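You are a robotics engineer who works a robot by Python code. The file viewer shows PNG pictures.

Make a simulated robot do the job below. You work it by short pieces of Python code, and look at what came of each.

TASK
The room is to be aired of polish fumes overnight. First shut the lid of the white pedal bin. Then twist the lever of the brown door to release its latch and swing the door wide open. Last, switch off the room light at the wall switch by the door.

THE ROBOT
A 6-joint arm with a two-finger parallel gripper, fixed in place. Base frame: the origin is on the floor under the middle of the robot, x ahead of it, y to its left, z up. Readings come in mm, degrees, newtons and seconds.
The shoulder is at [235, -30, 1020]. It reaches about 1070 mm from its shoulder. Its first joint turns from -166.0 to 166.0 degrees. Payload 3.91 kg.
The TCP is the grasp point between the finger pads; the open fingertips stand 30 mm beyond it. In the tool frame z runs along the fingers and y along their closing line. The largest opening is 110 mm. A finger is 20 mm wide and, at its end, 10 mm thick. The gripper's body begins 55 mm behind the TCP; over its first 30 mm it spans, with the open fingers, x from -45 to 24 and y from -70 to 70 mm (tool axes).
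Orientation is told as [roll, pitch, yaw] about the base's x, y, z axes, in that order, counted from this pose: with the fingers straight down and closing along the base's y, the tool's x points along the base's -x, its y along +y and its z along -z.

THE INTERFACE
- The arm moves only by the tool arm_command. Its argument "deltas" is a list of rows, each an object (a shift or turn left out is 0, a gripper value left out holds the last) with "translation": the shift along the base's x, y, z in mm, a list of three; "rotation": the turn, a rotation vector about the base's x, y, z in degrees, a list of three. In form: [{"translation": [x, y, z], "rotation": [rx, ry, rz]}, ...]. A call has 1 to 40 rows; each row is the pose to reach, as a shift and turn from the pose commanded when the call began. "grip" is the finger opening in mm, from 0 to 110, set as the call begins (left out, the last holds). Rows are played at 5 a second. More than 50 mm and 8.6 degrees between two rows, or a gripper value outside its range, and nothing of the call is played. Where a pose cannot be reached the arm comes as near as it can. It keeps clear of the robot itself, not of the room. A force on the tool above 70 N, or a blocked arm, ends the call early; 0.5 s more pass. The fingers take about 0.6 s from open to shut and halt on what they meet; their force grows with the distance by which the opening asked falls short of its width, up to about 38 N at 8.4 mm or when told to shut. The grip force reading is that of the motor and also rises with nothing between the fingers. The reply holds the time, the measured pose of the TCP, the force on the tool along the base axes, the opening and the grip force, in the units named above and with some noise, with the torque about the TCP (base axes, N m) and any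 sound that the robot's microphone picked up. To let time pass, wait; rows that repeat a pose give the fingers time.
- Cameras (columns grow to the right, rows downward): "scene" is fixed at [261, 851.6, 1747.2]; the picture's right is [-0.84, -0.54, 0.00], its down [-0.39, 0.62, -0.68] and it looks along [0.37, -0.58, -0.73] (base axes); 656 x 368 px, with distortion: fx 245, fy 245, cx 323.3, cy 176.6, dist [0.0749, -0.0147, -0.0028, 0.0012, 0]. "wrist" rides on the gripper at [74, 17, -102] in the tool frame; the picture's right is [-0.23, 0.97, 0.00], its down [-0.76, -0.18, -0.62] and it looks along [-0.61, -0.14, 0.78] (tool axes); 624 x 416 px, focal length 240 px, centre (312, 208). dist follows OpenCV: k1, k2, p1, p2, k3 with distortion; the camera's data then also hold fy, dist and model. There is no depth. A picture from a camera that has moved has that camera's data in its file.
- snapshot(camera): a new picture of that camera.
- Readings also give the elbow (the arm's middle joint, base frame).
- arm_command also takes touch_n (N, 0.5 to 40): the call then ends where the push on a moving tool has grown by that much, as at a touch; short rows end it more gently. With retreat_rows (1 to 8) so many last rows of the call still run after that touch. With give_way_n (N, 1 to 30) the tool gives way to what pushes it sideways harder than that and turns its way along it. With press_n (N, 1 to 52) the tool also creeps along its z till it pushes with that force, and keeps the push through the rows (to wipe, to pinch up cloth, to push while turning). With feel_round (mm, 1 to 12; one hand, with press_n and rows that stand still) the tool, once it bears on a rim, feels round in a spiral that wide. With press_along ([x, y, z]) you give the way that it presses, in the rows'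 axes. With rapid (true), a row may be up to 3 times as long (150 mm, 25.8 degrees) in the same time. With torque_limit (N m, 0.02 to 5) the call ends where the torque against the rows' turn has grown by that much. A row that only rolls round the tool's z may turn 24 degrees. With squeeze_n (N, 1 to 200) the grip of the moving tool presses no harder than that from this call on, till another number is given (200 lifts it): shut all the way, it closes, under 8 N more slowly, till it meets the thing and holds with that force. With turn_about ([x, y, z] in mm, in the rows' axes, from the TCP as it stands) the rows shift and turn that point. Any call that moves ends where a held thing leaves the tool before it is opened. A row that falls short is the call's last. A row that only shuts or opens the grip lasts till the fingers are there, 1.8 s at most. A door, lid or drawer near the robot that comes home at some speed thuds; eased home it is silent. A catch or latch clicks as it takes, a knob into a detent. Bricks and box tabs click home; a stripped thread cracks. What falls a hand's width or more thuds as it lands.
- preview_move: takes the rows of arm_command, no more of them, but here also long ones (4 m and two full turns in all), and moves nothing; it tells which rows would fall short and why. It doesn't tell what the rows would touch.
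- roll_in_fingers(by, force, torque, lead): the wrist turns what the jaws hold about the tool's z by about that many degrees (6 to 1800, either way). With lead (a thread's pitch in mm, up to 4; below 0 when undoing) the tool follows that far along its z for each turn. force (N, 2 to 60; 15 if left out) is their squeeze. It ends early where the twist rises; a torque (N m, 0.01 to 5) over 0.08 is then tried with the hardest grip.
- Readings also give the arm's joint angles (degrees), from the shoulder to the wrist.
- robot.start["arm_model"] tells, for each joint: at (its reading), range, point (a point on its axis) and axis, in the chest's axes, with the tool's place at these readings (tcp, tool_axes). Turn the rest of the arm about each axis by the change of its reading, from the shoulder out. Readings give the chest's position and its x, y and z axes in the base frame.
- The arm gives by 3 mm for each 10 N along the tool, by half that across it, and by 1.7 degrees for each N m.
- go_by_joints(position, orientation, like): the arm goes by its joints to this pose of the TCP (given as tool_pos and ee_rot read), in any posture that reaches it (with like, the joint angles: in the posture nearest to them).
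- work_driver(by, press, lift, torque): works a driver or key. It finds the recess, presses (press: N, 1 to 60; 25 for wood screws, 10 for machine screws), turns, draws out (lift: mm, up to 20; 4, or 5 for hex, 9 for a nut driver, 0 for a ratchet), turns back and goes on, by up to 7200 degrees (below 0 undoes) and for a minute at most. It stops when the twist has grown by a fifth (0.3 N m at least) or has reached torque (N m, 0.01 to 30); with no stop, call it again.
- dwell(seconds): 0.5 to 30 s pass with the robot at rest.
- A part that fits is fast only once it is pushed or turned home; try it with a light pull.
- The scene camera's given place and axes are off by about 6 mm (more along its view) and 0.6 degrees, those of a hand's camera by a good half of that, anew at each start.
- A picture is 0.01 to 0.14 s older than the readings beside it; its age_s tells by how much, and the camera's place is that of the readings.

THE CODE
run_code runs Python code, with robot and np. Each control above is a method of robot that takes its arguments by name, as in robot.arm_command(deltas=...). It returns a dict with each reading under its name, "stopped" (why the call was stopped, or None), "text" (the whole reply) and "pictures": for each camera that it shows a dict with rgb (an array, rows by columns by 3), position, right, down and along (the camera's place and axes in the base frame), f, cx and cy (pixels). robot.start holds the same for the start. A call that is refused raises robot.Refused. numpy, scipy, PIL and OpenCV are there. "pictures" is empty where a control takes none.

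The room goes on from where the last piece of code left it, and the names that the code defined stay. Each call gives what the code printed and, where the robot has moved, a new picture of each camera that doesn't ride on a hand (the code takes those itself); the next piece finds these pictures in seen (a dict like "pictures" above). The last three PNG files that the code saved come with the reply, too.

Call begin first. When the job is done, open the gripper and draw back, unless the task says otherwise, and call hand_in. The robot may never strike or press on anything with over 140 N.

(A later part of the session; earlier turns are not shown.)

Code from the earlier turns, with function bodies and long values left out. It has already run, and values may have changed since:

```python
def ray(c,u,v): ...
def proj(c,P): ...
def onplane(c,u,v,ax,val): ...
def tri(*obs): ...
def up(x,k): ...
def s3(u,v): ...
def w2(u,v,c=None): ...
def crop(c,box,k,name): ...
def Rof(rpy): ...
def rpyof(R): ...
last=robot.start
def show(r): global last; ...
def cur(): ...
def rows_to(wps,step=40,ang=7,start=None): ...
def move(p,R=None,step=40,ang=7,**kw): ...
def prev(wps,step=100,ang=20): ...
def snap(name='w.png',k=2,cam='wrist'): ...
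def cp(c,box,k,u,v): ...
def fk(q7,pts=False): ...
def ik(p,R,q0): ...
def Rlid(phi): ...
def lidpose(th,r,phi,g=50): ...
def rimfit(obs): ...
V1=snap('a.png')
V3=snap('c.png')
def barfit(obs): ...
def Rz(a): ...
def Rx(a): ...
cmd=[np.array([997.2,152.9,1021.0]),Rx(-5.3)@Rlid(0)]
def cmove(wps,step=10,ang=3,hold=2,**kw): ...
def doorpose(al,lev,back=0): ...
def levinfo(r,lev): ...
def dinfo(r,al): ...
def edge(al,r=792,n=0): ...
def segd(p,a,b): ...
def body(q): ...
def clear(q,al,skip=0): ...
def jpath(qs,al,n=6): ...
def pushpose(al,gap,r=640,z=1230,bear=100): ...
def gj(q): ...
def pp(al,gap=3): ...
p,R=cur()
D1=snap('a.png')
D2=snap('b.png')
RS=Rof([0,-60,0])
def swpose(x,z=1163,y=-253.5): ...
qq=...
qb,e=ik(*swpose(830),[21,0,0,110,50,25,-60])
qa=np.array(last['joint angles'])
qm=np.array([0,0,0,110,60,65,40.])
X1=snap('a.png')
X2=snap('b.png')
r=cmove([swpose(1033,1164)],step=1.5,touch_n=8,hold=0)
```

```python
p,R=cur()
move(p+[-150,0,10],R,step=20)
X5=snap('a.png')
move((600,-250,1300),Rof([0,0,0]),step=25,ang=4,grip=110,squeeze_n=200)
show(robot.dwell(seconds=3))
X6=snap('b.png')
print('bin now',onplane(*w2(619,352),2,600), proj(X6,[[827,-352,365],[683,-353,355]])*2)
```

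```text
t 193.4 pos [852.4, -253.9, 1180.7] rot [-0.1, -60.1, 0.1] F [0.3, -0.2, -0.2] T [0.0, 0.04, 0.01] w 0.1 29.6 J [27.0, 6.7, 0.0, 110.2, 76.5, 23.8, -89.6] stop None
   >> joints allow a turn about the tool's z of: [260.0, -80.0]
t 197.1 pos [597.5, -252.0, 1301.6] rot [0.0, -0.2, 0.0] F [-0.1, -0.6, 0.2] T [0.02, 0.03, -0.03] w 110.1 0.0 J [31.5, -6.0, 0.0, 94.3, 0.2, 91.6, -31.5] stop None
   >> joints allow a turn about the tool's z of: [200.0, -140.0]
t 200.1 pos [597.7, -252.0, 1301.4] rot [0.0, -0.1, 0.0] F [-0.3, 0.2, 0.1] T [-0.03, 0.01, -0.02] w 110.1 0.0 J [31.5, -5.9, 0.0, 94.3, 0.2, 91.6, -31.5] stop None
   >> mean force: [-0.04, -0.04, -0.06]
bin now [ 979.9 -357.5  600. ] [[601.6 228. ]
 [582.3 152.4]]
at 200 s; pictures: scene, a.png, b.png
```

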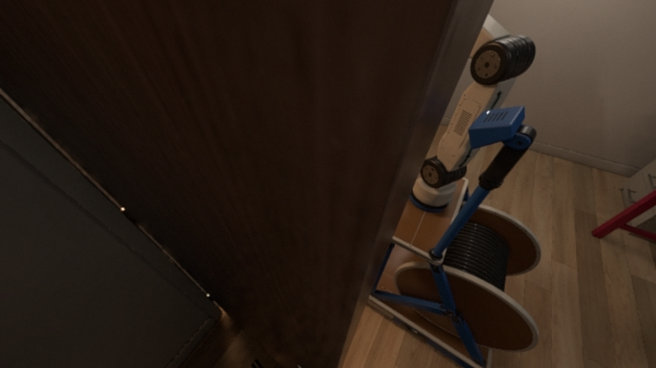

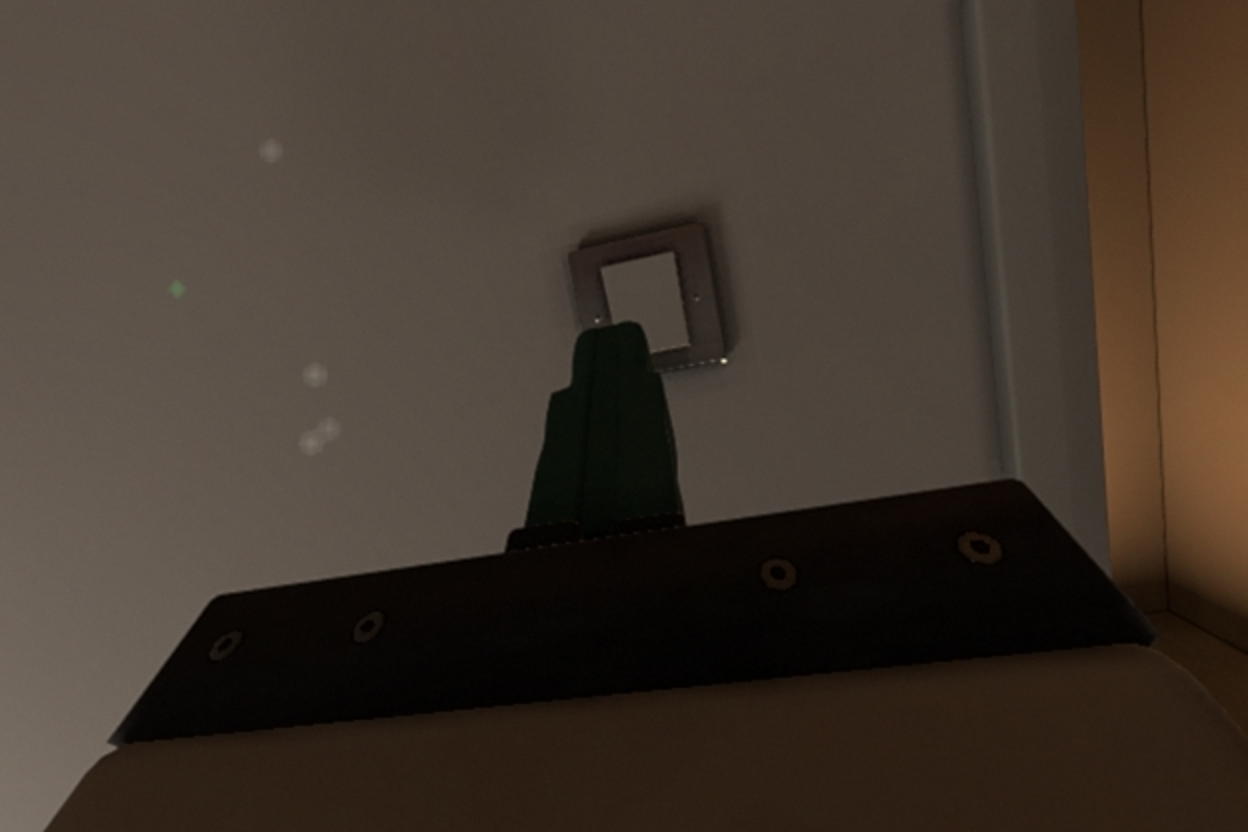

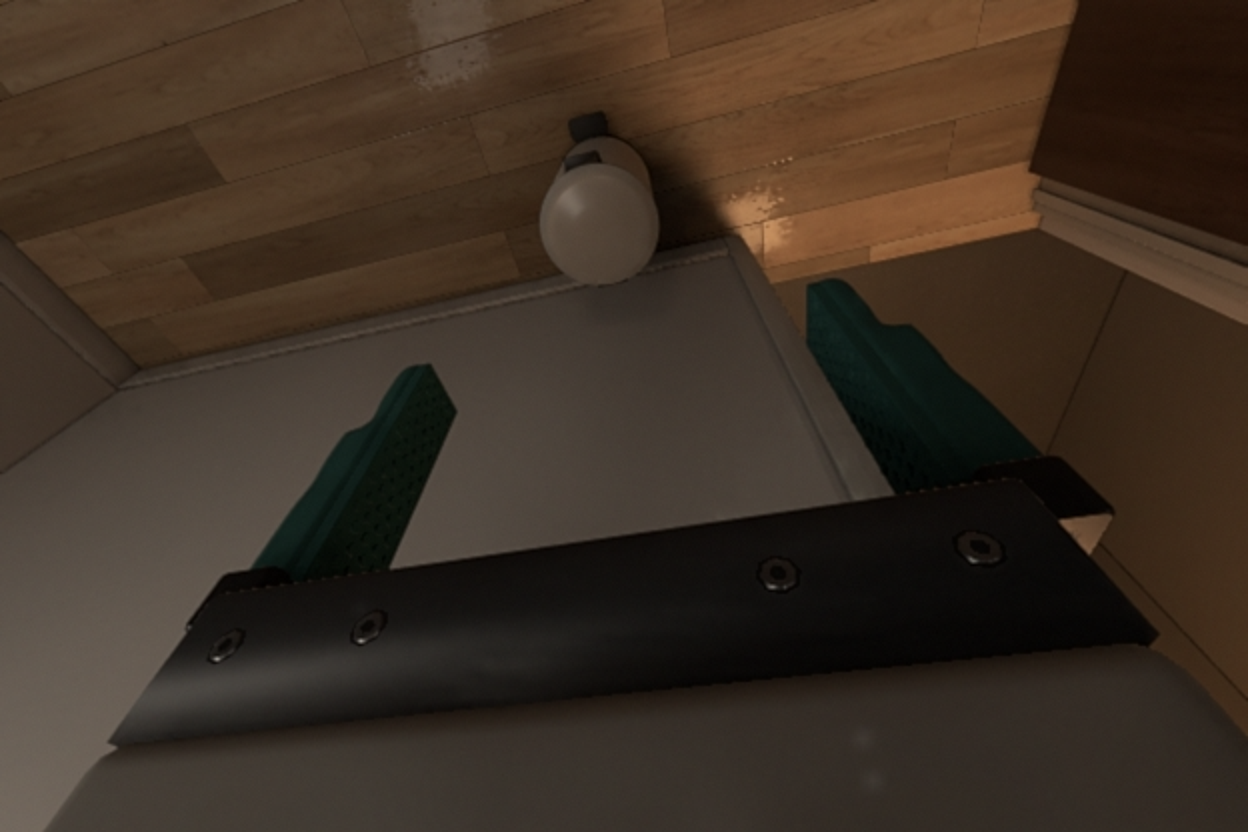

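Request:
hand_in()

```text
Handed in.
```

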